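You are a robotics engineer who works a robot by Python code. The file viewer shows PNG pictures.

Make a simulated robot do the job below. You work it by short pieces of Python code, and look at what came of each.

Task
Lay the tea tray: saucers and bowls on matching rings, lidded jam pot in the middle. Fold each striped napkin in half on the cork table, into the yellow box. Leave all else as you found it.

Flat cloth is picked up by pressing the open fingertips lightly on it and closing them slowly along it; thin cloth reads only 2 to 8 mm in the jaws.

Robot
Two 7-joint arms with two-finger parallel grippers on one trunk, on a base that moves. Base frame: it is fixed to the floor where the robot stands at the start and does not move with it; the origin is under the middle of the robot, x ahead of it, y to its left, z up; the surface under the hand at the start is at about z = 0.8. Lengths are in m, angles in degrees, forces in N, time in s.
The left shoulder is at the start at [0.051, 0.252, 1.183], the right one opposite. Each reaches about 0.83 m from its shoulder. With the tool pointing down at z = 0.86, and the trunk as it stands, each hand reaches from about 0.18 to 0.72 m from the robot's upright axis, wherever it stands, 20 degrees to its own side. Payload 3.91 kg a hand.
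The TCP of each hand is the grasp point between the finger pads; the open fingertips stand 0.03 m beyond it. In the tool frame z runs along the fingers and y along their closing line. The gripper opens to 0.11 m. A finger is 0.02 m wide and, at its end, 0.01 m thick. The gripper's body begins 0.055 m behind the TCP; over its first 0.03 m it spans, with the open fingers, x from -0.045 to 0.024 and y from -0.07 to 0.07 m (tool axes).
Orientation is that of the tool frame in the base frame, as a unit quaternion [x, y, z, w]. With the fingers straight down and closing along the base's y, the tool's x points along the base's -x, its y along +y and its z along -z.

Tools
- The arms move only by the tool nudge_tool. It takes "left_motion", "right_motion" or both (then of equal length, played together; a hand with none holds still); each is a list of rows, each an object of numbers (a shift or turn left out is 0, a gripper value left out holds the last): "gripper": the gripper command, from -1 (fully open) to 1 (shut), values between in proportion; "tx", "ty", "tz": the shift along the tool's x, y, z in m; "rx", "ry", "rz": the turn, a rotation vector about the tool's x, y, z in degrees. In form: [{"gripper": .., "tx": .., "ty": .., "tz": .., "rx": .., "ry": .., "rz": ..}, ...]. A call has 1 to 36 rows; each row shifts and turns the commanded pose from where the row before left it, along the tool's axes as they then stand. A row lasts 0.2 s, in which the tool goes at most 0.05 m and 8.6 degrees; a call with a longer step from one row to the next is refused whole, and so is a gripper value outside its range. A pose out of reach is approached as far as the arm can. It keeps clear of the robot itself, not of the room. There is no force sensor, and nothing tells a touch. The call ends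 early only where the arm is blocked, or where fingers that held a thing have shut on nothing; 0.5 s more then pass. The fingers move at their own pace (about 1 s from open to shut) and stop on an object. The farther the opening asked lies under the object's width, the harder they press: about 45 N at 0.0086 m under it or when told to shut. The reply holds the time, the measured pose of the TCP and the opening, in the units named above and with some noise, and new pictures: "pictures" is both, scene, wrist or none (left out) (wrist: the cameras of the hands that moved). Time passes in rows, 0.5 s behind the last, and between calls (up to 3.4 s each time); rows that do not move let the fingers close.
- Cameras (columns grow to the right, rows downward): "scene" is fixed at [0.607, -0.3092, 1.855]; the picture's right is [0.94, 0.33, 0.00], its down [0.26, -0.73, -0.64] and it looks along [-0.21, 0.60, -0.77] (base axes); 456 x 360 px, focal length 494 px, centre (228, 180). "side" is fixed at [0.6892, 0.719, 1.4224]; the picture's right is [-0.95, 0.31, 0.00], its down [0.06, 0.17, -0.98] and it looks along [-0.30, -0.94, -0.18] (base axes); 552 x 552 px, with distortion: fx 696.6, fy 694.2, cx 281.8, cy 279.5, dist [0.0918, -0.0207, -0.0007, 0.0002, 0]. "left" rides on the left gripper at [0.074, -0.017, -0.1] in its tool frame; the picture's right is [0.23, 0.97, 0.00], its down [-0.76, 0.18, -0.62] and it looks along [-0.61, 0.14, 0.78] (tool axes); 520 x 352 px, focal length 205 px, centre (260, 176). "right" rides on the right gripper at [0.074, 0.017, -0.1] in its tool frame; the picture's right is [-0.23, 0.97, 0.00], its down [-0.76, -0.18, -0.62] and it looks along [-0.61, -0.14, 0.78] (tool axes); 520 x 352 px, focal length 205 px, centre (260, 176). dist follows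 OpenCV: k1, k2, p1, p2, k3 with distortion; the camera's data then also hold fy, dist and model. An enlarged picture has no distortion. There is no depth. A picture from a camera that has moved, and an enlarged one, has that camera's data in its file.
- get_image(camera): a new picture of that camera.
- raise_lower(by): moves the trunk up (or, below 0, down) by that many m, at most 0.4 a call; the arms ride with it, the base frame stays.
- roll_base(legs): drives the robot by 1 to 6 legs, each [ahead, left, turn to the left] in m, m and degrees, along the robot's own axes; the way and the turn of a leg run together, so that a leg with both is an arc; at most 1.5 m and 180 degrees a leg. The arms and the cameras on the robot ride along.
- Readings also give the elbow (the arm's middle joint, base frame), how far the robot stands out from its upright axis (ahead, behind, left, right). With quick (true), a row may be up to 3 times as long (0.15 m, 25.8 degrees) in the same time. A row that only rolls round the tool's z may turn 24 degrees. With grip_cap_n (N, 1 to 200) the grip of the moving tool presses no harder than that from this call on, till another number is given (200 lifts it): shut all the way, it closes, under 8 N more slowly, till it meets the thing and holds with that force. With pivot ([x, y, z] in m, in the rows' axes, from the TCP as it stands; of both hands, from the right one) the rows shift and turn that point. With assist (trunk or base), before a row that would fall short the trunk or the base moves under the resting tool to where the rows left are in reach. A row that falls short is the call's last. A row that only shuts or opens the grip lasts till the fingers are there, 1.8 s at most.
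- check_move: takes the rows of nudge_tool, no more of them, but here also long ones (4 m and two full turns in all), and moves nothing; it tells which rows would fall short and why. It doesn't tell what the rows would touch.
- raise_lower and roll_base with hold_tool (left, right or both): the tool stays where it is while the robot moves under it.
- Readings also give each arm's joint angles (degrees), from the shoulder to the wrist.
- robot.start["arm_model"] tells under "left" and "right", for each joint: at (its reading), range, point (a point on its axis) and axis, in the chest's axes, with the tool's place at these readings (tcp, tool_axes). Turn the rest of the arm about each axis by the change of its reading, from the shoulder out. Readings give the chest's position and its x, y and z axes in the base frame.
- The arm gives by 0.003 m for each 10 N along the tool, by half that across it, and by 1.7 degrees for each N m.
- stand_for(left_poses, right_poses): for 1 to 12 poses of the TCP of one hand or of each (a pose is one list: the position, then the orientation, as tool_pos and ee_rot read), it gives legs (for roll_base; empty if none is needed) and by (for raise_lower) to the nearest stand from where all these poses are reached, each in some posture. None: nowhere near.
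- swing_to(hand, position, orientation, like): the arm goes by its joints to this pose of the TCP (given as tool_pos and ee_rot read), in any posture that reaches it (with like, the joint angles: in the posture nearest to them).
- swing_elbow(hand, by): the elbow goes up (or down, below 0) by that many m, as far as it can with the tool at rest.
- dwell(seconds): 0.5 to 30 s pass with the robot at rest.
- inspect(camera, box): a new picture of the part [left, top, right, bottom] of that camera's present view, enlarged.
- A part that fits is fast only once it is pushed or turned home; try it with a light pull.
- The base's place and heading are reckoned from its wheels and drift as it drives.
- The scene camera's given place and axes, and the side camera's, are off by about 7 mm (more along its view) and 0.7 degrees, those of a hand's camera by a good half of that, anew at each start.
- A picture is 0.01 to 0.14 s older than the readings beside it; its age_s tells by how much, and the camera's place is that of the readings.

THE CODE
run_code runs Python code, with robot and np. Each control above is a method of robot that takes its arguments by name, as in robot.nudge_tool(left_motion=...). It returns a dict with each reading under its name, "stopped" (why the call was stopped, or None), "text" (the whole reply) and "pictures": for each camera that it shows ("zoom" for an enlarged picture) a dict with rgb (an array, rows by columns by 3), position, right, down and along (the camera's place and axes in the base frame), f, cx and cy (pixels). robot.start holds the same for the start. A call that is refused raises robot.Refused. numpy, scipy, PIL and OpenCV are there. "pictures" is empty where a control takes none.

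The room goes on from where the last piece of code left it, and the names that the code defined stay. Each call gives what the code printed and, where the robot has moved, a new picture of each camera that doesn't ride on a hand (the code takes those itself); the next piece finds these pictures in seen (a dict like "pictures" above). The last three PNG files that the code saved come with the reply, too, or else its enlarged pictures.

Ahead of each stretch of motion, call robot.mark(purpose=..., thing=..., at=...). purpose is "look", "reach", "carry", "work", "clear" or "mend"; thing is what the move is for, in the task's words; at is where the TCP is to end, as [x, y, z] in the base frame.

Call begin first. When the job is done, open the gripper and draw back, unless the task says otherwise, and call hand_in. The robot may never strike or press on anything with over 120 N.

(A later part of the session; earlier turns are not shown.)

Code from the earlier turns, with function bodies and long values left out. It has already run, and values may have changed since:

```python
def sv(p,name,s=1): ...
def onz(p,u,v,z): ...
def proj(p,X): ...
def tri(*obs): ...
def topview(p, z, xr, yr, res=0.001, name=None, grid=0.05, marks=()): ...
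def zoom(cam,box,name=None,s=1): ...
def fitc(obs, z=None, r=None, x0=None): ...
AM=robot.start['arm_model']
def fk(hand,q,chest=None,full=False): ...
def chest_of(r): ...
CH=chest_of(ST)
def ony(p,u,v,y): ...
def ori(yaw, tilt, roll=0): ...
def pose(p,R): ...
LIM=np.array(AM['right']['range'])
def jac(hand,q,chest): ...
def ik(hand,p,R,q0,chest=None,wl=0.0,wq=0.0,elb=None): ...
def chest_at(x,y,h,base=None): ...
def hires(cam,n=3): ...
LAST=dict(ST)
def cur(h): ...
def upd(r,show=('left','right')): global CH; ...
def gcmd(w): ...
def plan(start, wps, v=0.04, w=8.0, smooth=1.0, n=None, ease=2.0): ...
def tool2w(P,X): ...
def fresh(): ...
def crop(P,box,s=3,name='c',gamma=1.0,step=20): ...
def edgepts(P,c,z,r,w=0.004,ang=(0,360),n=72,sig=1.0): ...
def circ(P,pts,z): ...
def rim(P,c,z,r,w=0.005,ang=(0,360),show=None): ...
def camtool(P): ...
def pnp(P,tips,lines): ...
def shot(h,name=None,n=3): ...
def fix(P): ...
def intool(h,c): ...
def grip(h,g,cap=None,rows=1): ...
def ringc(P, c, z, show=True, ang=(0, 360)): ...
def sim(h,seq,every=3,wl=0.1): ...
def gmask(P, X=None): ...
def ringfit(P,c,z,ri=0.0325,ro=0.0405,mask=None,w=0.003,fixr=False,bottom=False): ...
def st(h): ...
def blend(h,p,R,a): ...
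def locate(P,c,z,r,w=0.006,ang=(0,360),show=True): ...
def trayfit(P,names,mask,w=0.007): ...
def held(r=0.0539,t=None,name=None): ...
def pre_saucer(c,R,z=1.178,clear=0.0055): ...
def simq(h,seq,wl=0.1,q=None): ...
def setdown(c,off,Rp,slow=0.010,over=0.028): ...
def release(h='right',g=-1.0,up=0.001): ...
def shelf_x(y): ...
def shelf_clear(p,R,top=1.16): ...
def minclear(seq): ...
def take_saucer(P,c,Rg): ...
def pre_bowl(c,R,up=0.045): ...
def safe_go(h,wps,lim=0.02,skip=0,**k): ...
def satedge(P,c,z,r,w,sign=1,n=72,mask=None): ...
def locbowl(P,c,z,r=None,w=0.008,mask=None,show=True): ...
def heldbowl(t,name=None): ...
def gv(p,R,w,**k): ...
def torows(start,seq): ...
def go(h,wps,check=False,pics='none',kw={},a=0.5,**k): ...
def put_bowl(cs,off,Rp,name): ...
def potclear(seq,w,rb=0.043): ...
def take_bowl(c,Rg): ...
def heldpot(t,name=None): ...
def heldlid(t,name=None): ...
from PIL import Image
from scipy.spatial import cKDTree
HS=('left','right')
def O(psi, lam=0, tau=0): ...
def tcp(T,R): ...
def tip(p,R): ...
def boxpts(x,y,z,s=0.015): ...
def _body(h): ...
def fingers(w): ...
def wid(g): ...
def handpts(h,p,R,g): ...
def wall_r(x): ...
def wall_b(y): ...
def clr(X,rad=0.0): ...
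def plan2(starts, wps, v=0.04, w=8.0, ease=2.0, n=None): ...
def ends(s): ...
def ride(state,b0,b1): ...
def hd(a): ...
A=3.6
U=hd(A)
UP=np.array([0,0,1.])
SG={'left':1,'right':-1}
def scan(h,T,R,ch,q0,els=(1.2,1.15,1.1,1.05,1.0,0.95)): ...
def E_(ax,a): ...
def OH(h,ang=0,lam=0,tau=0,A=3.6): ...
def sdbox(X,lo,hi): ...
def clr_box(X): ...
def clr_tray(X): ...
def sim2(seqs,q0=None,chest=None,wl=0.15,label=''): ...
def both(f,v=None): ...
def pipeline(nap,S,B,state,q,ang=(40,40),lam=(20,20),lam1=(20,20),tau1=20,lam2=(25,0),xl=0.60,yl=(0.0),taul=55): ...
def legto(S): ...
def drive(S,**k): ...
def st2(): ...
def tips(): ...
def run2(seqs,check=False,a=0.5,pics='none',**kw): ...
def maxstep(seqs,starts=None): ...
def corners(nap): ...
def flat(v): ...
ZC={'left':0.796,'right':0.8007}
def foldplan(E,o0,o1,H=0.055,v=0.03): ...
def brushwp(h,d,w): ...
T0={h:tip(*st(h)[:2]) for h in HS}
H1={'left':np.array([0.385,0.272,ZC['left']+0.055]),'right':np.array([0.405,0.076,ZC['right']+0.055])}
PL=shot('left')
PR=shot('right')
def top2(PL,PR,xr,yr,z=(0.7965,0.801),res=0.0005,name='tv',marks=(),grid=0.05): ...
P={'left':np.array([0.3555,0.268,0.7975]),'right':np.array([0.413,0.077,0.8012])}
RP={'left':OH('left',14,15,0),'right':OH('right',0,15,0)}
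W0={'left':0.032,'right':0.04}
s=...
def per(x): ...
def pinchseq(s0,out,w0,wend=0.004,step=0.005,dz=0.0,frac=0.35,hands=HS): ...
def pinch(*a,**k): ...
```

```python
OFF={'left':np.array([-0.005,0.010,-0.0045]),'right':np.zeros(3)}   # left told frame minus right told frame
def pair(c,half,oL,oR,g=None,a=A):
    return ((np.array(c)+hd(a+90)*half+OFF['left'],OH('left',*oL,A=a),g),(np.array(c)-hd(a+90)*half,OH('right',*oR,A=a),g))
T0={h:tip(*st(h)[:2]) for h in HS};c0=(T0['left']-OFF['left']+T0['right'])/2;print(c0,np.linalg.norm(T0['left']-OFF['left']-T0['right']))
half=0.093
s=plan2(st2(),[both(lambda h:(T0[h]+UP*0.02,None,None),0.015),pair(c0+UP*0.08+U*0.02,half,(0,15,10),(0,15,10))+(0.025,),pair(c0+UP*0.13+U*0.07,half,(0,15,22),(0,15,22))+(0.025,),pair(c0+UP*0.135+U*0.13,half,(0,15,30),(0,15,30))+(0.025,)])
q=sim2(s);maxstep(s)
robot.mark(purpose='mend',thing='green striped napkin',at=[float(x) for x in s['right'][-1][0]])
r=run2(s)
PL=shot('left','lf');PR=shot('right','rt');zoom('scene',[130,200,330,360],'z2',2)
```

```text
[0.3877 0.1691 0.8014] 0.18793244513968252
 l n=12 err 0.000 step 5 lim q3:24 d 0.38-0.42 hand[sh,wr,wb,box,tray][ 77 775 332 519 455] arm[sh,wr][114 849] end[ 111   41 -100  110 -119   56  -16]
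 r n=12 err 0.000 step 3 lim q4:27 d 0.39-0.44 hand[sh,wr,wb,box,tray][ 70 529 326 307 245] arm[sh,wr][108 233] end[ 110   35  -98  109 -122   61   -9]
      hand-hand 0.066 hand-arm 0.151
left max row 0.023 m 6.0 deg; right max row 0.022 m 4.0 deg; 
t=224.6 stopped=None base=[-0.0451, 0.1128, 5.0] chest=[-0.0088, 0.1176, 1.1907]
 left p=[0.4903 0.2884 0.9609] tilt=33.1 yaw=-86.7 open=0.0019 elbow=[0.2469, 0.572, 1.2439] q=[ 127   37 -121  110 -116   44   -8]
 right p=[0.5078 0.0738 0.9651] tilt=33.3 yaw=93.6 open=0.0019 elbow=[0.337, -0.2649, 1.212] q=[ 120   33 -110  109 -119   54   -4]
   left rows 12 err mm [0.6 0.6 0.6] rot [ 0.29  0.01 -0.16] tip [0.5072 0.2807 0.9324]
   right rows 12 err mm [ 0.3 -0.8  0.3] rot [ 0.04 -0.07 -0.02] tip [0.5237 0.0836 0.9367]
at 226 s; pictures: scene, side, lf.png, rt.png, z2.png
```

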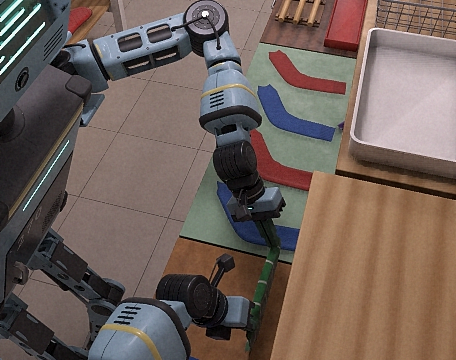

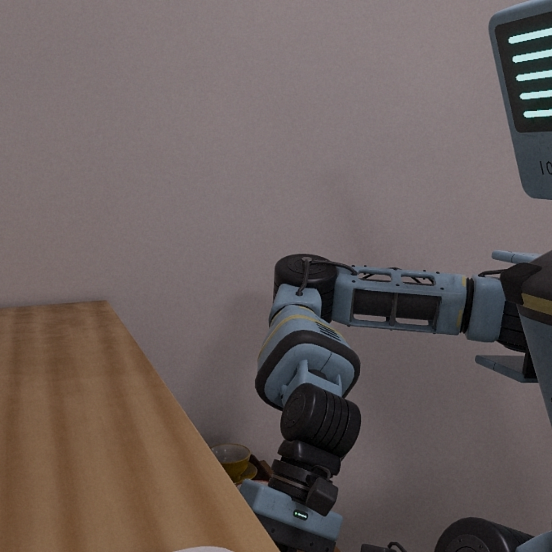

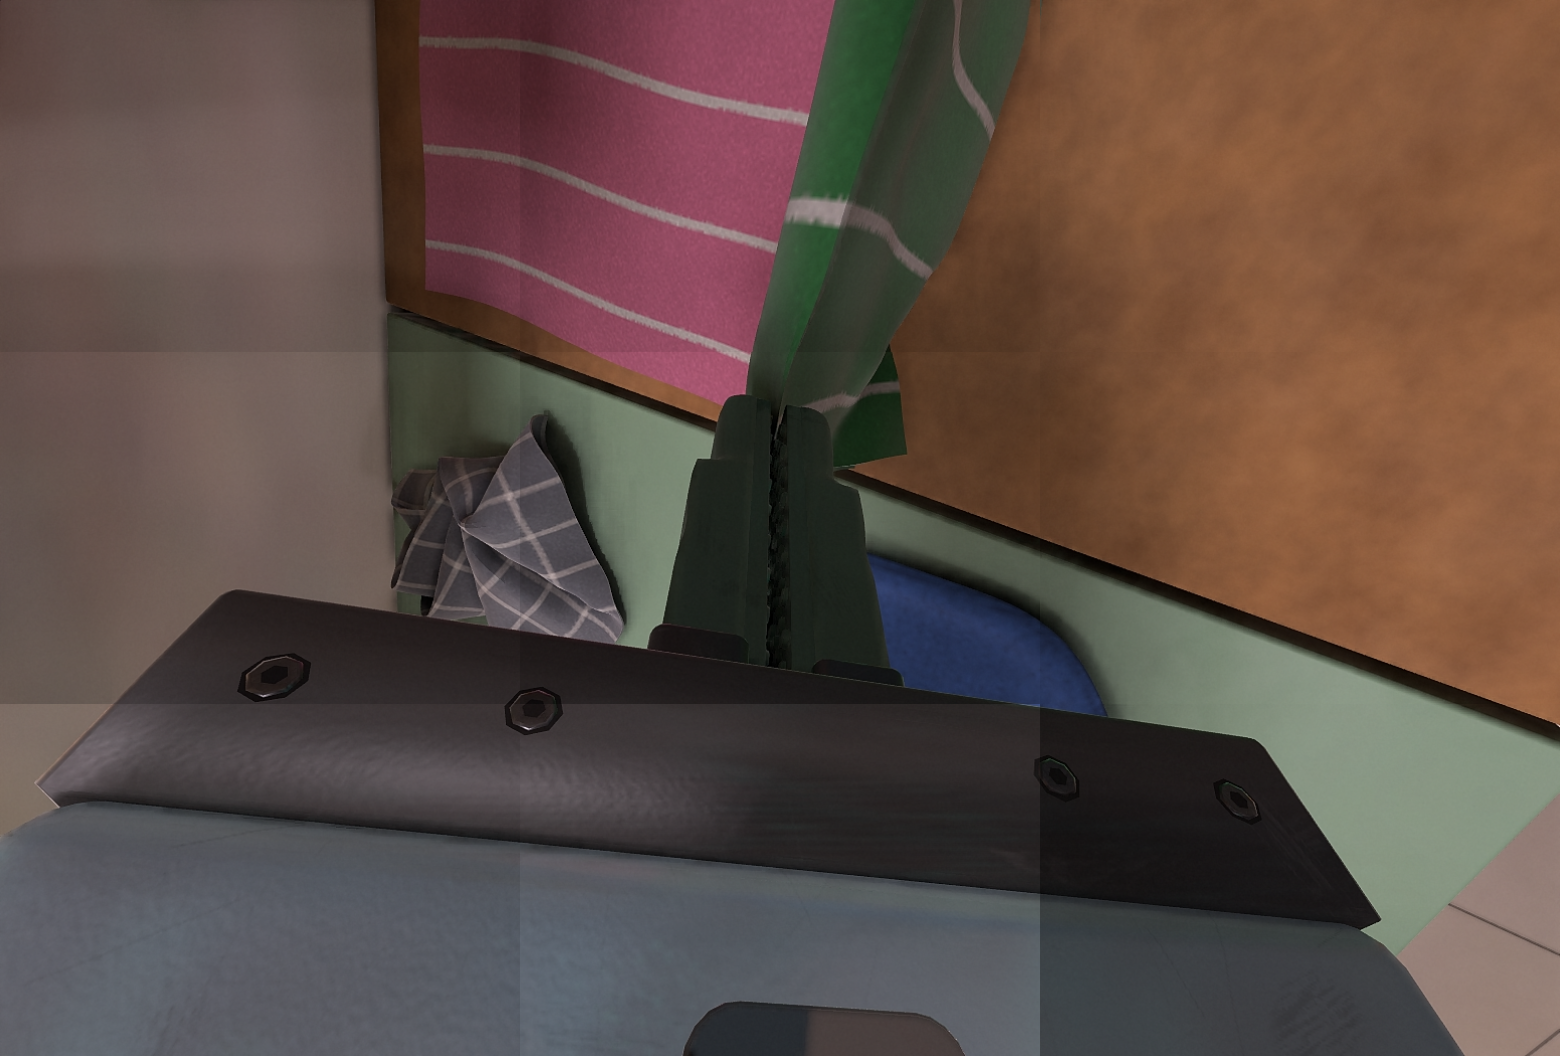

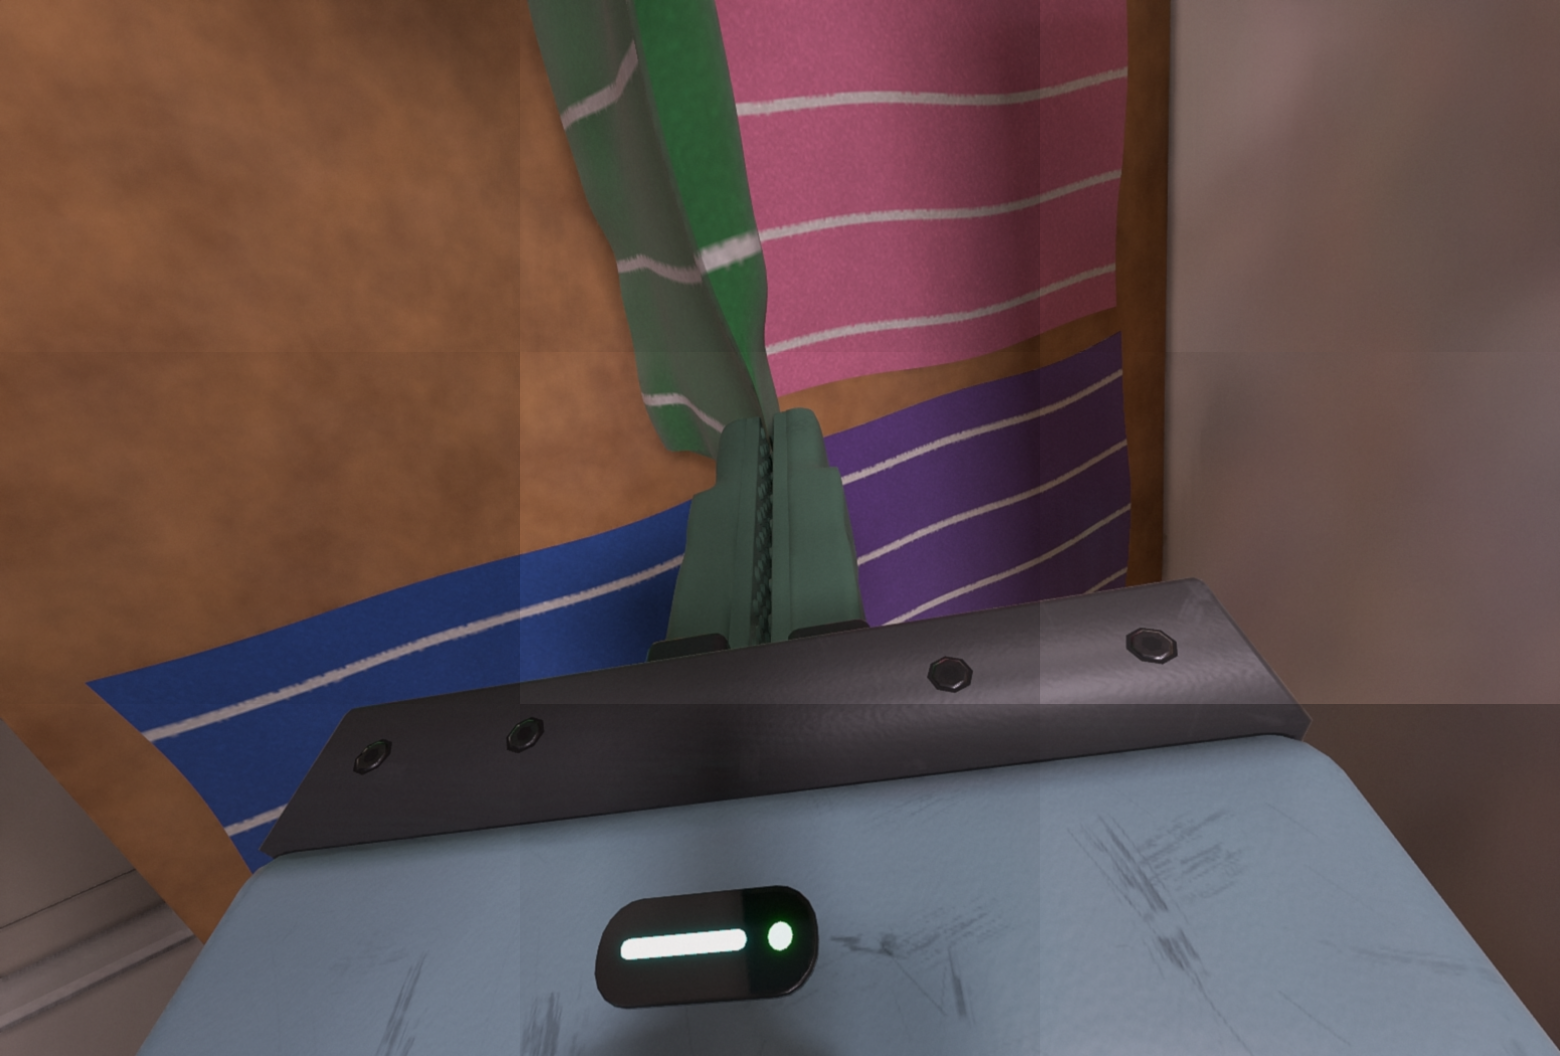

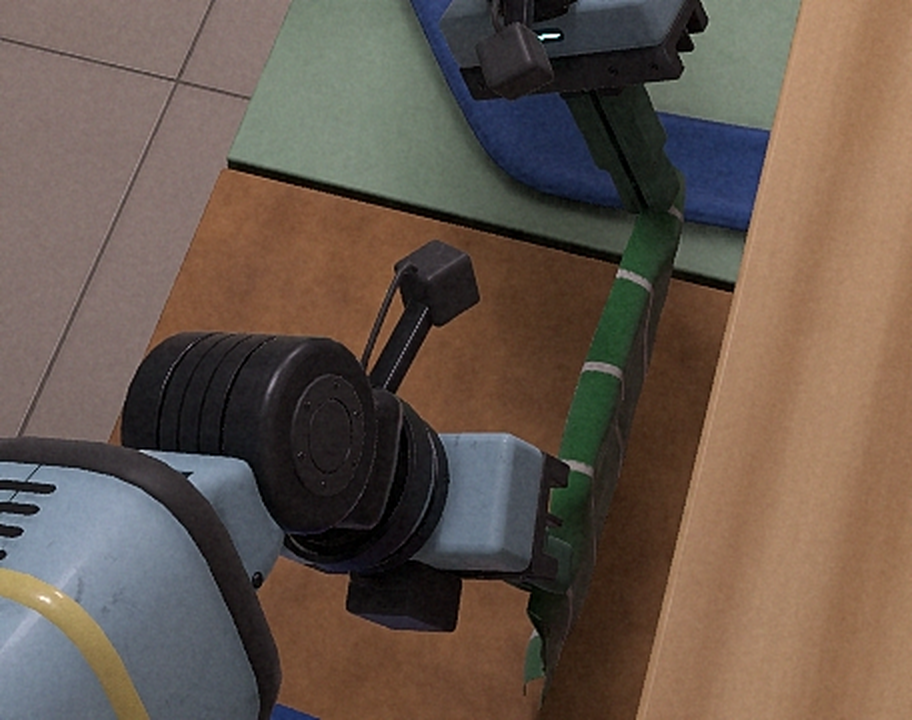

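```python
def shiftcam(P,d):
    Q=dict(P);Q['position']=np.array(P['position'])-d;return Q
PLr=shiftcam(PL,OFF['left'])
print(tri((PLr,992,135),(PR,565,127)))
for P_,pts in((PLr,[(932,275),(992,135),(906,453),(895,387)]),(PR,[(565,127),(618,267),(643,400),(668,450)])):
    for uv in pts: print(uv,[onz(P_,*uv,z).round(3) for z in(0.81,0.83,0.85,0.87)])
zoom('left',[250,0,370,170],'z1',2);zoom('right',[160,0,280,170],'z2',2);zoom('scene',[220,300,290,360],'z3',2)
```

```text
(array([0.512 , 0.1825, 0.8284]), [0.001, 0.001])
(932, 275) [array([0.519, 0.227, 0.81 ]), array([0.514, 0.228, 0.83 ]), array([0.509, 0.228, 0.85 ]), array([0.504, 0.228, 0.87 ])]
(992, 135) [array([0.515, 0.179, 0.81 ]), array([0.511, 0.183, 0.83 ]), array([0.506, 0.187, 0.85 ]), array([0.501, 0.191, 0.87 ])]
(906, 453) [array([0.503, 0.296, 0.81 ]), array([0.5  , 0.291, 0.83 ]), array([0.496, 0.286, 0.85 ]), array([0.492, 0.281, 0.87 ])]
(895, 387) [array([0.518, 0.272, 0.81 ]), array([0.513, 0.269, 0.83 ]), array([0.508, 0.265, 0.85 ]), array([0.503, 0.262, 0.87 ])]
(565, 127) [array([0.517, 0.187, 0.81 ]), array([0.513, 0.182, 0.83 ]), array([0.508, 0.177, 0.85 ]), array([0.504, 0.172, 0.87 ])]
(618, 267) [array([0.524, 0.138, 0.81 ]), array([0.519, 0.137, 0.83 ]), array([0.514, 0.135, 0.85 ]), array([0.51 , 0.134, 0.87 ])]
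(643, 400) [array([0.521, 0.085, 0.81 ]), array([0.516, 0.087, 0.83 ]), array([0.512, 0.09 , 0.85 ]), array([0.507, 0.092, 0.87 ])]
(668, 450) [array([0.526, 0.061, 0.81 ]), array([0.522, 0.065, 0.83 ]), array([0.517, 0.069, 0.85 ]), array([0.512, 0.074, 0.87 ])]
at 226 s; pictures: z1.png, z2.png, z3.png
```

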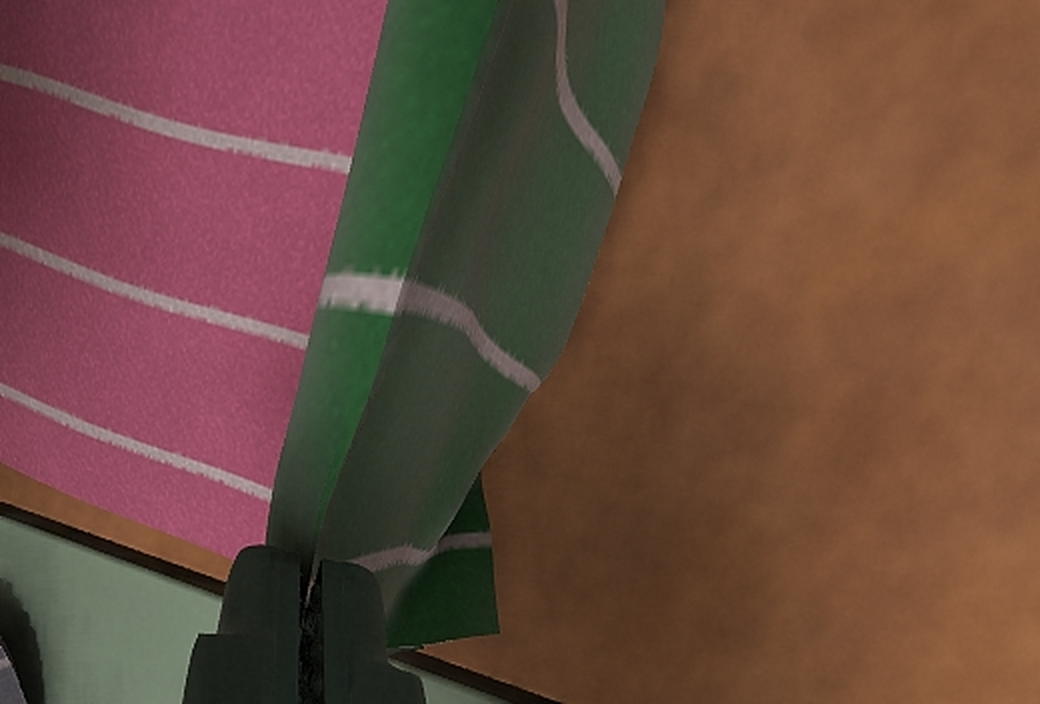

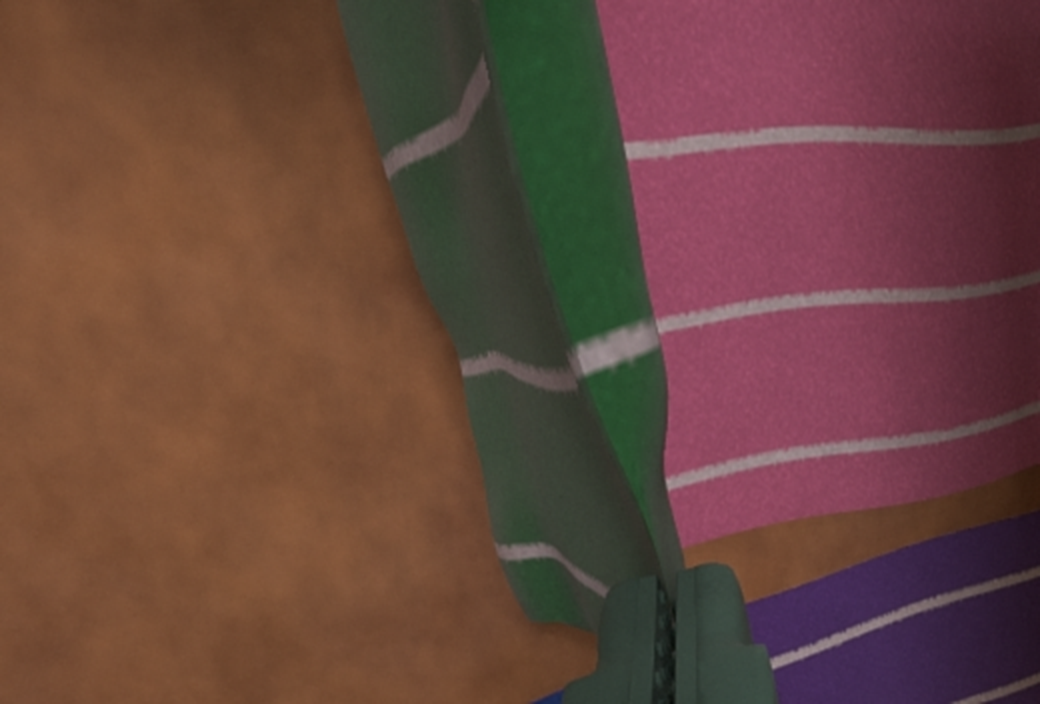

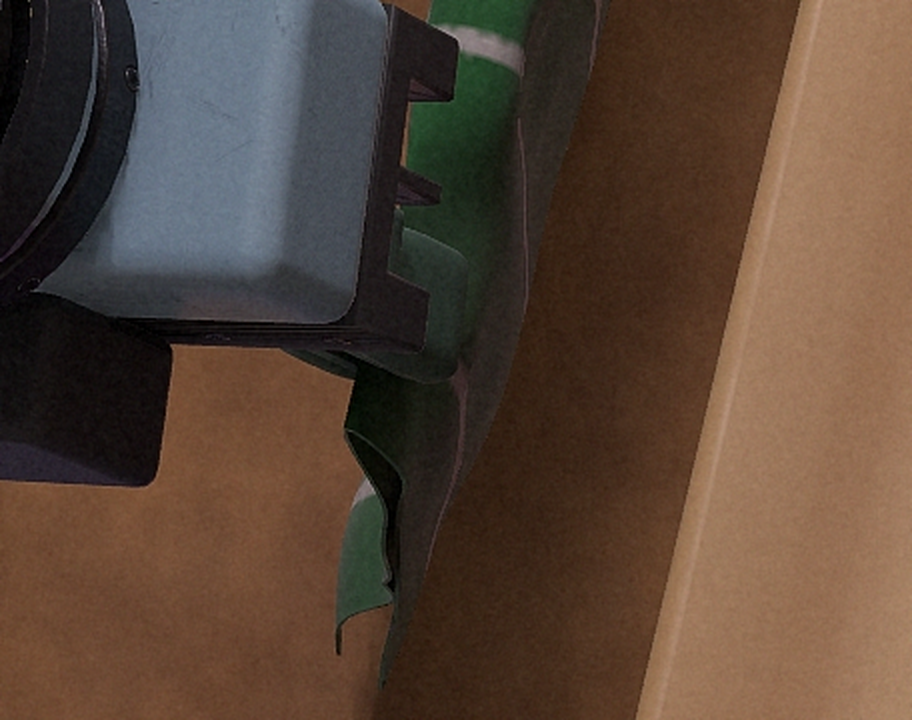

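```python
T0={h:tip(*st(h)[:2]) for h in HS};c0=(T0['left']-OFF['left']+T0['right'])/2;print(c0)
def cz(c,dx,z): x=np.array(c)+U*dx;x[2]=z;return x
s=plan2(st2(),[pair(cz(c0,-0.016,0.912),half,(0,15,30),(0,15,30)),pair(cz(c0,-0.066,0.865),half,(0,15,28),(0,15,28)),pair(cz(c0,-0.118,0.83),half,(0,15,25),(0,15,25))],v=0.022)
e=ends(s);g1=gcmd(0.03)
for h in HS:
    p,R,g=e[h];s[h]+=[(p,R,gcmd(0.016)),(p,R,g1)]
s2=plan2(ends(s),[both(lambda h:(tip(*e[h][:2])-e[h][1][:,2]*0.022,OH(h,0,15,12),gcmd(0.04)))],v=0.015,w=6)
for h in HS:s[h]+=s2[h]
q=sim2(s);maxstep(s)
robot.mark(purpose='work',thing='green striped napkin',at=[float(x) for x in e['right'][0]])
r=run2(s)
PL=shot('left','lf');PR=shot('right');zoom('scene',[130,200,330,360],'z2',2)
top2(PL,PR,(0.33,0.56),(0.02,0.34),z=(0.799,0.8035),res=0.0004,grid=0.02)
```

```text
[0.5177 0.1772 0.9366]
 l n=17 err 0.000 step 9 lim q4:19 d 0.35-0.41 hand[sh,wr,wb,box,tray][ 79 775 333 527 456] arm[sh,wr][115 850] end[  98   46  -97  121 -116   63  -13]
 r n=17 err 0.000 step 8 lim q4:20 d 0.36-0.42 hand[sh,wr,wb,box,tray][ 72 525 327 322 242] arm[sh,wr][109 223] end[  98   39  -97  120 -118   66   -4]
      hand-hand 0.067 hand-arm 0.151
left max row 0.020 m 5.0 deg; right max row 0.020 m 5.0 deg; 
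t=229.9 stopped=None base=[-0.0451, 0.1128, 5.0] chest=[-0.0086, 0.1176, 1.1906]
 left p=[0.3731 0.2851 0.8779] tilt=19.2 yaw=-86.2 open=0.0401 elbow=[0.2419, 0.5861, 1.209] q=[ 121   39 -125  121 -112   45   -3]
 right p=[0.391  0.062  0.8814] tilt=19.3 yaw=93.4 open=0.0401 elbow=[0.3339, -0.2752, 1.177] q=[ 113   35 -115  120 -115   54    3]
   left rows 17 err mm [ 0.7 -1.   1. ] rot [-0.1   0.05  0.19] tip [0.3805 0.2767 0.8458]
   right rows 17 err mm [0.1 0.5 0. ] rot [ 0.18 -0.07 -0.16] tip [0.3973 0.0713 0.8493]
at 230 s; pictures: scene, side, lf.png, z2.png, tv.png
```

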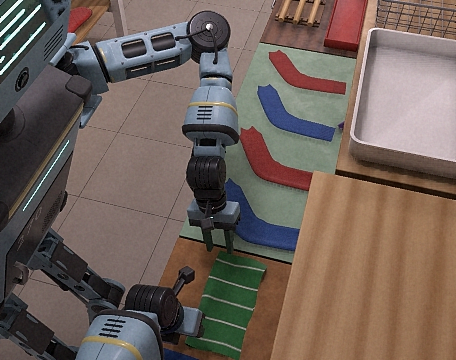

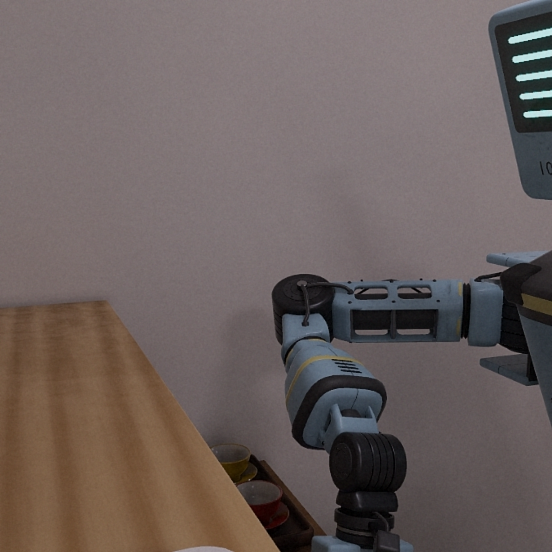

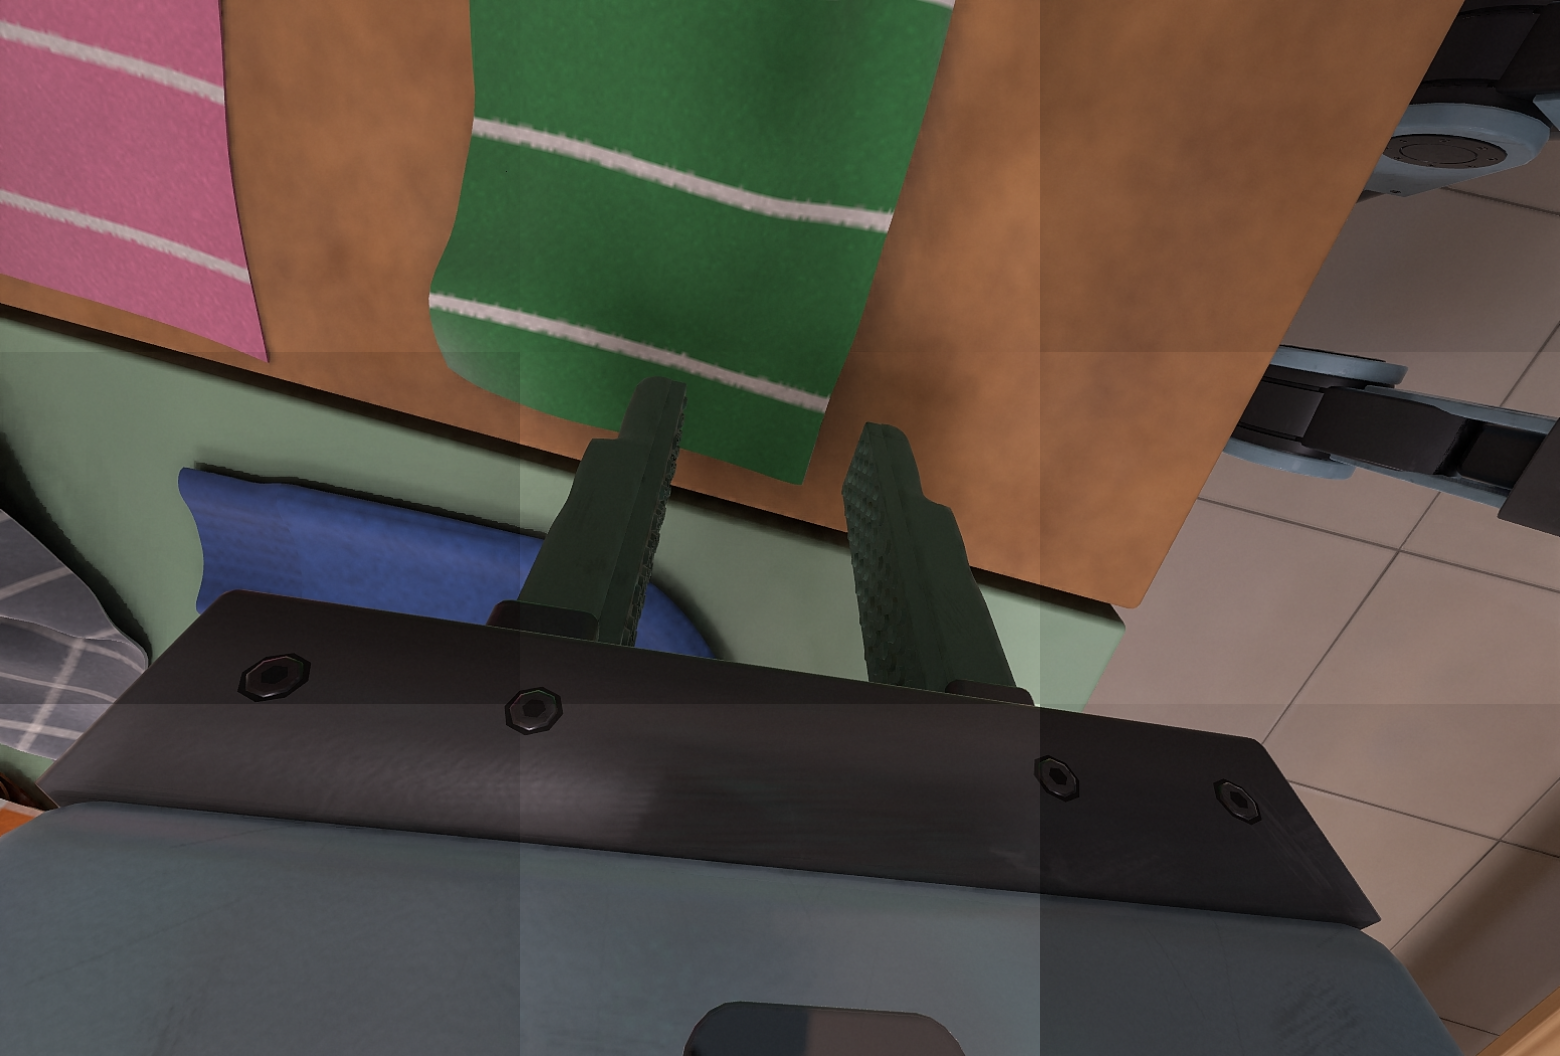

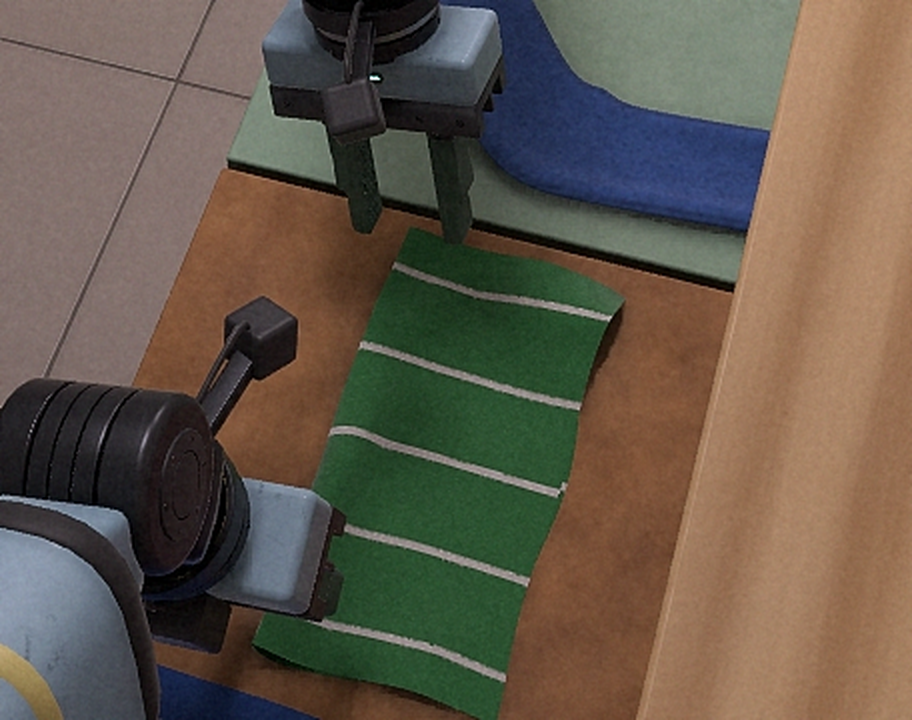

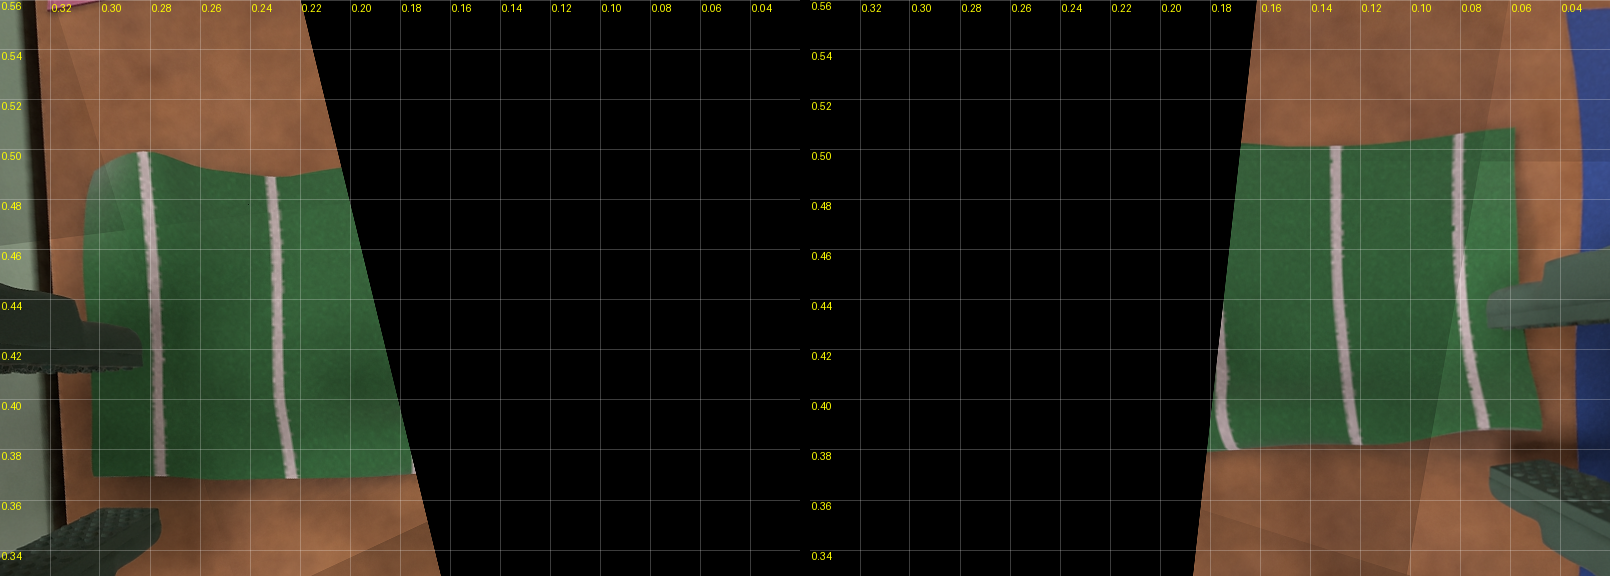

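```python
def sim2(seqs,q0=None,chest=None,wl=0.03,label=''):
    chest=chest or CH;res={};arm={}
    for h in HS:
        q=np.array(LAST[h+'_joint angles'] if q0 is None else q0[h],float);Qs=[q];E=[];C=[];CA=[];Dd=[];arm[h]=[]
        for p,R,g in seqs[h]:
            q,e,er,el,wr=ik(h,p,R,q,chest=chest,wl=wl,wq=0.3);Qs.append(q);E.append(e+np.radians(er)*0.1)
            pts=fk(h,q,chest,True)[2];t=np.linspace(0,1,8)[:,None];fa=pts[3]+t*(pts[5]-pts[3]);X=handpts(h,p,R,g)
            C.append(list(clr(X))+[clr_box(X),clr_tray(X)]);CA.append(np.minimum(clr(fa,0.055),clr(pts[3][None],0.06))[:2]);Dd.append(np.linalg.norm(pts[5]-pts[1]));arm[h].append(fa)
        Qs=np.array(Qs);res[h]=q;mg=np.minimum(Qs[1:]-LIM[:,0],LIM[:,1]-Qs[1:]).min(0);j=mg.argmin();mm=lambda a:(np.min(a,0)*1000).round().astype(int)
        print('%s %s n=%d err %.3f step %d lim q%d:%d d %.2f-%.2f hand[sh,wr,wb,box,tray]%s arm[sh,wr]%s end%s el%s'%(label,h[0],len(E),max(E),np.abs(np.diff(Qs,axis=0)).max(),j+1,mg[j],min(Dd),max(Dd),mm(C),mm(CA),q.round().astype(int),el.round(2)))
    hh=min(cKDTree(handpts('left',*a)).query(handpts('right',*b))[0].min() for a,b in zip(seqs['left'],seqs['right']))
    aa=min(min(cKDTree(a).query(handpts('right',*b))[0].min() for a,b in zip(arm['left'],seqs['right'])),min(cKDTree(a).query(handpts('left',*b))[0].min() for a,b in zip(arm['right'],seqs['left'])))-0.05
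    print('      hand-hand %.3f hand-arm %.3f'%(hh,aa))
    return res
BC=np.array([0.77,-0.365,0.0])
def carrysim(state,q,S,B,Lc,La,tauL,lam=(22,0),lamB=(25,-3),half=0.096,tauC=66,zc=0.962,xc=-0.02,tauE=25,wl=0.03):
    T0={h:tip(*state[h][:2]) for h in HS};c0=(T0['left']-OFF['left']+T0['right'])/2
    s=plan2(state,[both(lambda h:(T0[h]+UP*0.02,None,None),0.02),pair(c0+UP*0.09+U*0.06,half,(0,lam[0],tauL*0.5),(0,lam[1],tauL*0.5)),pair(Lc,half,(0,lam[0],tauL),(0,lam[1],tauL),a=La)])
    q=sim2(s,q,chest_at(*S),wl,label='lift ');state=ride(ends(s),S,B)
    print('   after ride',[tip(*state[h][:2]).round(3) for h in HS],[clr(handpts(h,*state[h])).round(3) for h in HS])
    s=plan2(state,[pair(cz(BC,xc,zc),half,(0,lamB[0],tauC),(0,lamB[1],tauC))]);q=sim2(s,q,chest_at(*B),wl,label='over ')
    s=plan2(ends(s),[pair(cz(BC,dx,z),half,(0,lamB[0],t),(0,lamB[1],t)) for dx,z,t in((0.075,0.93,tauC),(0.068,0.912,58),(0.022,0.868,42),(-0.03,0.835,tauE))],v=0.025);q=sim2(s,q,chest_at(*B),wl,label='lay  ')
    return ends(s),q
S=tuple(LAST['robot x, y, heading'])
P={'left':np.array([0.376,0.272,0.7989]),'right':np.array([0.388,0.076,0.7985])};RP={'left':OH('left',0,22,0),'right':OH('right',0,0,0)}
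sp=plan2(st2(),[both(lambda h:(P[h]+UP*0.02,RP[h],None),0.012),both(lambda h:(P[h]+UP*0.007,None,None),0.012),both(lambda h:(P[h],None,None),0.005)])
qp=sim2(sp)
for B in[(0.09,0.0,-13),(0.11,0.02,-15),(0.08,-0.03,-12)]:
    print(B);carrysim(ends(sp),qp,S,B,np.array([0.55,0.13,0.962]),A+12,55)
```

```text
l n=8 err 0.000 step 7 lim q3:21 d 0.37-0.42 hand[sh,wr,wb,box,tray][153 782 416 528 471] arm[sh,wr][158 852] end[ 112   40 -122  109  -90   39  -27] el[0.24 0.59 1.17]
 r n=8 err 0.000 step 6 lim q4:24 d 0.38-0.44 hand[sh,wr,wb,box,tray][147 528 415 330 249] arm[sh,wr][150 241] end[ 110   21 -116  104  -99   65   -4] el[ 0.36 -0.2   1.16]
      hand-hand 0.050 hand-arm 0.116
(0.09, 0.0, -13)
lift  l n=11 err 0.000 step 11 lim q5:1 d 0.36-0.43 hand[sh,wr,wb,box,tray][100 720 329 482 438] arm[sh,wr][158 786] end[ 109   34 -107  119 -162   66   18] el[0.26 0.56 1.16]
lift  r n=11 err 0.000 step 8 lim q5:9 d 0.39-0.45 hand[sh,wr,wb,box,tray][ 58 503 282 286 229] arm[sh,wr][128 231] end[ 121   36 -119  113 -155   57    8] el[ 0.32 -0.28  1.22]
      hand-hand 0.050 hand-arm 0.116
   after ride [array([ 0.664, -0.061,  0.958]), array([ 0.657, -0.263,  0.962])] [array([0.029, 0.451, 0.198]), array([0.035, 0.242, 0.219])]
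over  l n=8 err 0.000 step 9 lim q5:0 d 0.38-0.56 hand[sh,wr,wb,box,tray][ 29 243 139  83  76] arm[sh,wr][-24 323] end[ 107   -4 -110   69 -164   59   22] el[0.5  0.11 1.14]
over  r n=8 err 0.000 step 6 lim q5:0 d 0.40-0.53 hand[sh,wr,wb,box,tray][ 30  37 137  93  71] arm[sh,wr][ 35 -14] end[ 108   48 -108   80 -164   18   -9] el[ 0.27 -0.53  1.16]
      hand-hand 0.055 hand-arm 0.116
lay   l n=13 err 0.000 step 9 lim q5:0 d 0.56-0.63 hand[sh,wr,wb,box,tray][ 43 240  46   7  37] arm[sh,wr][  2 321] end[  96  -10  -96   39 -113   44  -20] el[0.48 0.08 1.09]
lay   r n=13 err 0.001 step 69 lim q5:0 d 0.53-0.62 hand[sh,wr,wb,box,tray][27 35 44 13 35] arm[sh,wr][ 18 -12] end[ 102   26 -103   41  -87   48  -89] el[ 0.36 -0.44  1.13]
      hand-hand 0.055 hand-arm 0.116
(0.11, 0.02, -15)
lift  l n=11 err 0.000 step 11 lim q5:1 d 0.36-0.43 hand[sh,wr,wb,box,tray][100 720 329 482 438] arm[sh,wr][158 786] end[ 109   34 -107  119 -162   66   18] el[0.26 0.56 1.16]
lift  r n=11 err 0.000 step 8 lim q5:9 d 0.39-0.45 hand[sh,wr,wb,box,tray][ 58 503 282 286 229] arm[sh,wr][128 231] end[ 121   36 -119  113 -155   57    8] el[ 0.32 -0.28  1.22]
      hand-hand 0.050 hand-arm 0.116
   after ride [array([ 0.681, -0.061,  0.957]), array([ 0.668, -0.263,  0.962])] [array([0.025, 0.453, 0.18 ]), array([0.027, 0.243, 0.208])]
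over  l n=8 err 0.000 step 9 lim q5:0 d 0.38-0.56 hand[sh,wr,wb,box,tray][ 26 243 139  83  76] arm[sh,wr][-53 323] end[ 106   -5 -109   71 -164   63   22] el[0.53 0.11 1.14]
over  r n=8 err 0.000 step 7 lim q5:0 d 0.40-0.53 hand[sh,wr,wb,box,tray][ 27  37 137  93  74] arm[sh,wr][35 -2] end[ 109   48 -109   81 -164   16   -9] el[ 0.27 -0.52  1.16]
      hand-hand 0.055 hand-arm 0.116
lay   l n=13 err 0.000 step 8 lim q5:0 d 0.56-0.62 hand[sh,wr,wb,box,tray][ 43 240  46   7  37] arm[sh,wr][-14 321] end[  97   -8  -97   45 -117   45  -12] el[0.51 0.1  1.09]
lay   r n=13 err 0.053 step 23 lim q3:0 d 0.53-0.62 hand[sh,wr,wb,box,tray][27 35 44 13 35] arm[sh,wr][5 0] end[ 115   28 -147   59 -164   -7   20] el[ 0.35 -0.45  1.18]
      hand-hand 0.055 hand-arm 0.116
(0.08, -0.03, -12)
lift  l n=11 err 0.000 step 11 lim q5:1 d 0.36-0.43 hand[sh,wr,wb,box,tray][100 720 329 482 438] arm[sh,wr][158 786] end[ 109   34 -107  119 -162   66   18] el[0.26 0.56 1.16]
lift  r n=11 err 0.000 step 8 lim q5:9 d 0.39-0.45 hand[sh,wr,wb,box,tray][ 58 503 282 286 229] arm[sh,wr][128 231] end[ 121   36 -119  113 -155   57    8] el[ 0.32 -0.28  1.22]
      hand-hand 0.050 hand-arm 0.116
   after ride [array([ 0.655, -0.081,  0.958]), array([ 0.652, -0.284,  0.962])] [array([0.034, 0.43 , 0.208]), array([0.037, 0.222, 0.226])]
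over  l n=8 err 0.000 step 8 lim q5:0 d 0.38-0.55 hand[sh,wr,wb,box,tray][ 33 243 139  83  76] arm[sh,wr][ -9 323] end[ 109   -1 -112   73 -164   58   24] el[0.5  0.1  1.16]
over  r n=8 err 0.000 step 6 lim q5:0 d 0.40-0.52 hand[sh,wr,wb,box,tray][ 32  37 137  93  66] arm[sh,wr][ 35 -37] end[ 107   46 -105   82 -164   23  -10] el[ 0.27 -0.55  1.15]
      hand-hand 0.055 hand-arm 0.116
lay   l n=13 err 0.000 step 10 lim q5:0 d 0.55-0.62 hand[sh,wr,wb,box,tray][ 43 240  46   7  37] arm[sh,wr][  0 321] end[  98   -6 -101   44 -109   42  -19] el[0.48 0.08 1.1 ]
lay   r n=13 err 0.001 step 64 lim q5:0 d 0.53-0.62 hand[sh,wr,wb,box,tray][27 35 44 13 35] arm[sh,wr][ 14 -35] end[ 106   24 -111   44  -82   45  -83] el[ 0.36 -0.46  1.14]
      hand-hand 0.055 hand-arm 0.116
at 230 s; pictures: none, as the robot has not moved
```

```python
print(LAST['time'],tips())
# learn how the chest moves with the trunk, from stand_for / check_move text (no motion)
p=pose(np.array([0.80,-0.1,0.70]),ori(0,30))
print(robot.stand_for(right_poses=[p])['text'])
def chest_low(x,y,h,d=0.1,dp=0.0):
    cp,cR=CH0;Rz=E_('z',h);return Rz@(cp+[0.35*d,0,-d])+[x,y,0],Rz@E_('y',dp)@cR
b=LAST['robot x, y, heading'];CH0=(E_('z',-b[2])@(CH[0]-[b[0],b[1],0]),E_('z',-b[2])@CH[1]);print(CH0[0])
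def OY(h,yaw,lam,tau,a=A): return OH(h,SG[h]*yaw,lam,tau,A=a)
def pair(c,half,oL,oR,g=None,a=A):
    return ((np.array(c)+hd(a+90)*half+OFF['left'],OY('left',*oL,a=a),g),(np.array(c)-hd(a+90)*half,OY('right',*oR,a=a),g))
def boxpath(half=0.096,yl=-12,yr=-10,ll=22,lr=0,tauC=66,tauE=24,zE=0.838):
    return [pair(cz(BC,dx,z),half,(yl*f,ll,t),(yr*f,lr,t)) for dx,z,t,f in((0.0,0.962,tauC,1),(0.07,0.93,tauC-2,1),(0.068,0.912,56,1),(0.022,0.868,40,0.8),(-0.03,zE,tauE,0.5))]
def boxsim(B,d,dp=0,q0=None,**k):
    ch=chest_low(*B,d,dp);W=boxpath(**k);half=k.get('half',0.096)
    w0=pair([0.70,-0.13,0.962],half,(k.get('yl',-12),k.get('ll',22),64),(k.get('yr',-10),k.get('lr',0),64))
    state={h:(tcp(x[0],x[1]),x[1],1.0) for h,x in zip(HS,w0)}
    q={h:ik(h,state[h][0],state[h][1],np.array([112,30,-112,100,-130,50,0.]),ch,wl=0.03,wq=0.02,elb=1.19-d)[0] for h in HS}
    print(B,d,k,[q[h].round() for h in HS])
    s=plan2(state,W[:1]);q=sim2(s,q,ch,label=' over');s=plan2(ends(s),W[1:],v=0.025);q=sim2(s,q,ch,label=' lay ')
for B,d in[((0.07,0.04,-10),0.1),((0.08,0.05,-12),0.13),((0.10,0.06,-12),0.13)]: boxsim(B,d)
```

```text
229.9 {'left': array([0.3805, 0.2767, 0.8458]), 'right': array([0.3973, 0.0713, 0.8493])}
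legs: [[0.075, -0.075, 0.0], [0.0, 0.0, 15.0]]
by: -0.2
[0.0368 0.0016 1.1906]
(0.07, 0.04, -10) 0.1 {} [array([ 114.,   36.,  -99.,  121., -159.,   62.,    6.]), array([ 114.,   42.,  -97.,  116., -155.,   70.,   -4.])]
 over l n=9 err 0.000 step 9 lim q5:4 d 0.37-0.57 hand[sh,wr,wb,box,tray][ 28 261 126  84  95] arm[sh,wr][-14 349] end[ 111   -7  -97   66 -154   51    0] el[0.51 0.15 1.08]
 over r n=9 err 0.000 step 5 lim q5:8 d 0.39-0.51 hand[sh,wr,wb,box,tray][ 31  42 124  90  72] arm[sh,wr][23  3] end[ 116   56 -102   87 -142   30  -28] el[ 0.28 -0.52  1.09]
      hand-hand 0.062 hand-arm 0.110
 lay  l n=12 err 0.000 step 10 lim q2:1 d 0.57-0.63 hand[sh,wr,wb,box,tray][ 28 236  57  13  48] arm[sh,wr][ 15 319] end[ 103  -21  -84   29 -110   56  -34] el[0.47 0.08 1.04]
 lay  r n=12 err 0.000 step 13 lim q5:22 d 0.51-0.59 hand[sh,wr,wb,box,tray][23 28 54 34 39] arm[sh,wr][20  5] end[ 114   41 -104   57  -85   57  -82] el[ 0.35 -0.46  1.09]
      hand-hand 0.055 hand-arm 0.110
(0.08, 0.05, -12) 0.13 {} [array([ 113.,   37.,  -93.,  126., -155.,   69.,    3.]), array([ 113.,   42.,  -91.,  119., -151.,   73.,   -9.])]
 over l n=9 err 0.000 step 9 lim q5:8 d 0.35-0.55 hand[sh,wr,wb,box,tray][ 28 261 126  84  95] arm[sh,wr][  5 349] end[ 112   -4  -93   72 -154   58   -2] el[0.54 0.16 1.05]
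 over r n=9 err 0.000 step 5 lim q5:12 d 0.38-0.50 hand[sh,wr,wb,box,tray][ 31  42 124  90  72] arm[sh,wr][23  3] end[ 115   57  -94   89 -135   34  -37] el[ 0.27 -0.52  1.06]
      hand-hand 0.062 hand-arm 0.110
 lay  l n=12 err 0.000 step 8 lim q2:9 d 0.55-0.61 hand[sh,wr,wb,box,tray][ 28 236  57  13  48] arm[sh,wr][ 15 319] end[ 105  -14  -83   45 -114   62  -24] el[0.52 0.11 1.02]
 lay  r n=12 err 0.000 step 9 lim q5:28 d 0.50-0.58 hand[sh,wr,wb,box,tray][23 28 54 34 39] arm[sh,wr][23  4] end[114  42 -97  61 -90  63 -81] el[ 0.35 -0.47  1.06]
      hand-hand 0.055 hand-arm 0.110
(0.1, 0.06, -12) 0.13 {} [array([ 113.,   35.,  -93.,  128., -156.,   73.,    5.]), array([ 114.,   45.,  -91.,  123., -152.,   74.,   -8.])]
 over l n=9 err 0.000 step 9 lim q5:8 d 0.34-0.55 hand[sh,wr,wb,box,tray][ 28 261 126  84  95] arm[sh,wr][  5 349] end[ 112   -5  -93   74 -155   60   -1] el[0.56 0.16 1.05]
 over r n=9 err 0.000 step 6 lim q5:12 d 0.36-0.49 hand[sh,wr,wb,box,tray][ 31  42 124  90  72] arm[sh,wr][23  4] end[ 115   61  -94   93 -135   34  -37] el[ 0.27 -0.51  1.06]
      hand-hand 0.062 hand-arm 0.110
 lay  l n=12 err 0.000 step 7 lim q2:8 d 0.55-0.61 hand[sh,wr,wb,box,tray][ 28 236  57  13  48] arm[sh,wr][ 11 319] end[ 105  -14  -83   48 -116   63  -20] el[0.53 0.11 1.02]
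 lay  r n=12 err 0.000 step 9 lim q5:28 d 0.49-0.57 hand[sh,wr,wb,box,tray][23 28 54 34 39] arm[sh,wr][23  5] end[115  46 -98  66 -90  62 -79] el[ 0.35 -0.47  1.06]
      hand-hand 0.055 hand-arm 0.110
at 230 s; pictures: scene, side
```

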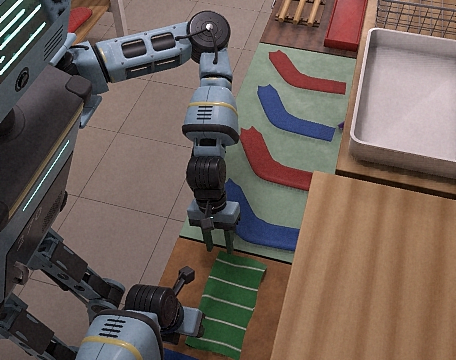

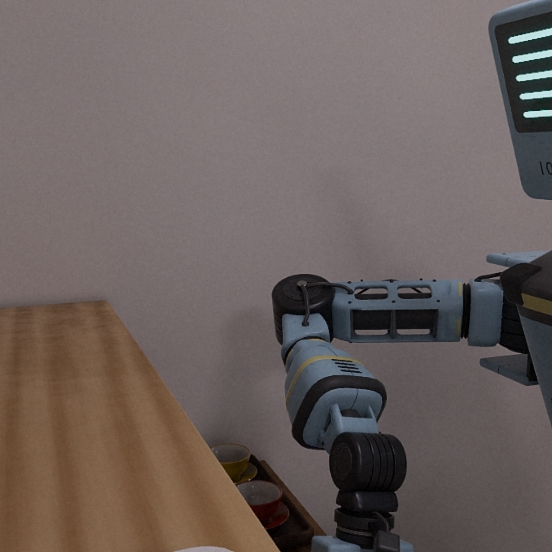

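```python
SH={h:np.array(AM[h]['point'][1]) for h in HS}
def elbowc(Sd,W,h):
    d=np.linalg.norm(W-Sd);n=(W-Sd)/d;a=(0.334**2-0.309**2+d*d)/(2*d);r=np.sqrt(max(0.334**2-a*a,0))
    o=np.cross(UP,n)*SG[h];o/=np.linalg.norm(o);u=np.cross(n,o)*SG[h]
    return d,[Sd+n*a+r*(np.cos(t)*o+np.sin(t)*u) for t in np.radians([-15,0,20])]
def score(B,d,W,verbose=False):
    cp,cR=chest_low(*B,d);m=[]
    for w in W:
        for h,x in zip(HS,w):
            Wr=x[0]-x[1][:,2]*0.224;dist,els=elbowc(cp+cR@SH[h],Wr,h);c=clr(np.array(els),0.06)
            m.append((c[0],c[1],(0.625-dist)*2))
    m=np.array(m).min(0);return m if verbose else m.min()
def boxpath(half=0.096,yl=-15,yr=-12,ll=22,lr=0,tauC=67,tauE=24,zE=0.838):
    return [pair(cz(BC,dx,z),half,(yl*f,ll,t),(yr*f,lr,t)) for dx,z,t,f in((0.035,0.96,tauC,1),(0.072,0.93,tauC-3,1),(0.068,0.912,56,1),(0.022,0.868,40,0.8),(-0.03,zE,tauE,0.6))]
W=boxpath()
for d in(0.0,0.1,0.14,0.18):
    best=sorted([(score((x,y,hh),d,W),x,y,hh) for x in np.arange(0.0,0.15,0.02) for y in np.arange(-0.06,0.13,0.02) for hh in range(-40,-5,4)])[::-1][:3]
    print(d,[(np.round(b[1:],2).tolist(),score(b[1:],d,W,True).round(3).tolist()) for b in best])
```

```text
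0.0 [([0.08, -0.02, -12.0], [0.004, 0.01, -0.002]), ([0.06, -0.06, -12.0], [0.017, -0.004, -0.002]), ([0.08, -0.04, -12.0], [-0.001, -0.006, 0.022])]
0.1 [([0.04, 0.0, -12.0], [0.011, 0.012, 0.008]), ([0.02, -0.02, -12.0], [0.028, 0.013, 0.001]), ([0.02, -0.04, -12.0], [0.023, -0.003, 0.011])]
0.14 [([0.04, 0.02, -12.0], [0.01, 0.015, 0.012]), ([0.02, 0.0, -12.0], [0.024, 0.014, 0.008]), ([0.0, -0.04, -12.0], [0.036, -0.0, 0.003])]
0.18 [([0.04, 0.04, -12.0], [0.017, 0.021, 0.008]), ([0.06, 0.06, -12.0], [0.008, 0.027, 0.008]), ([0.04, 0.06, -16.0], [0.007, 0.05, 0.007])]
at 230 s; pictures: none, as the robot has not moved
```

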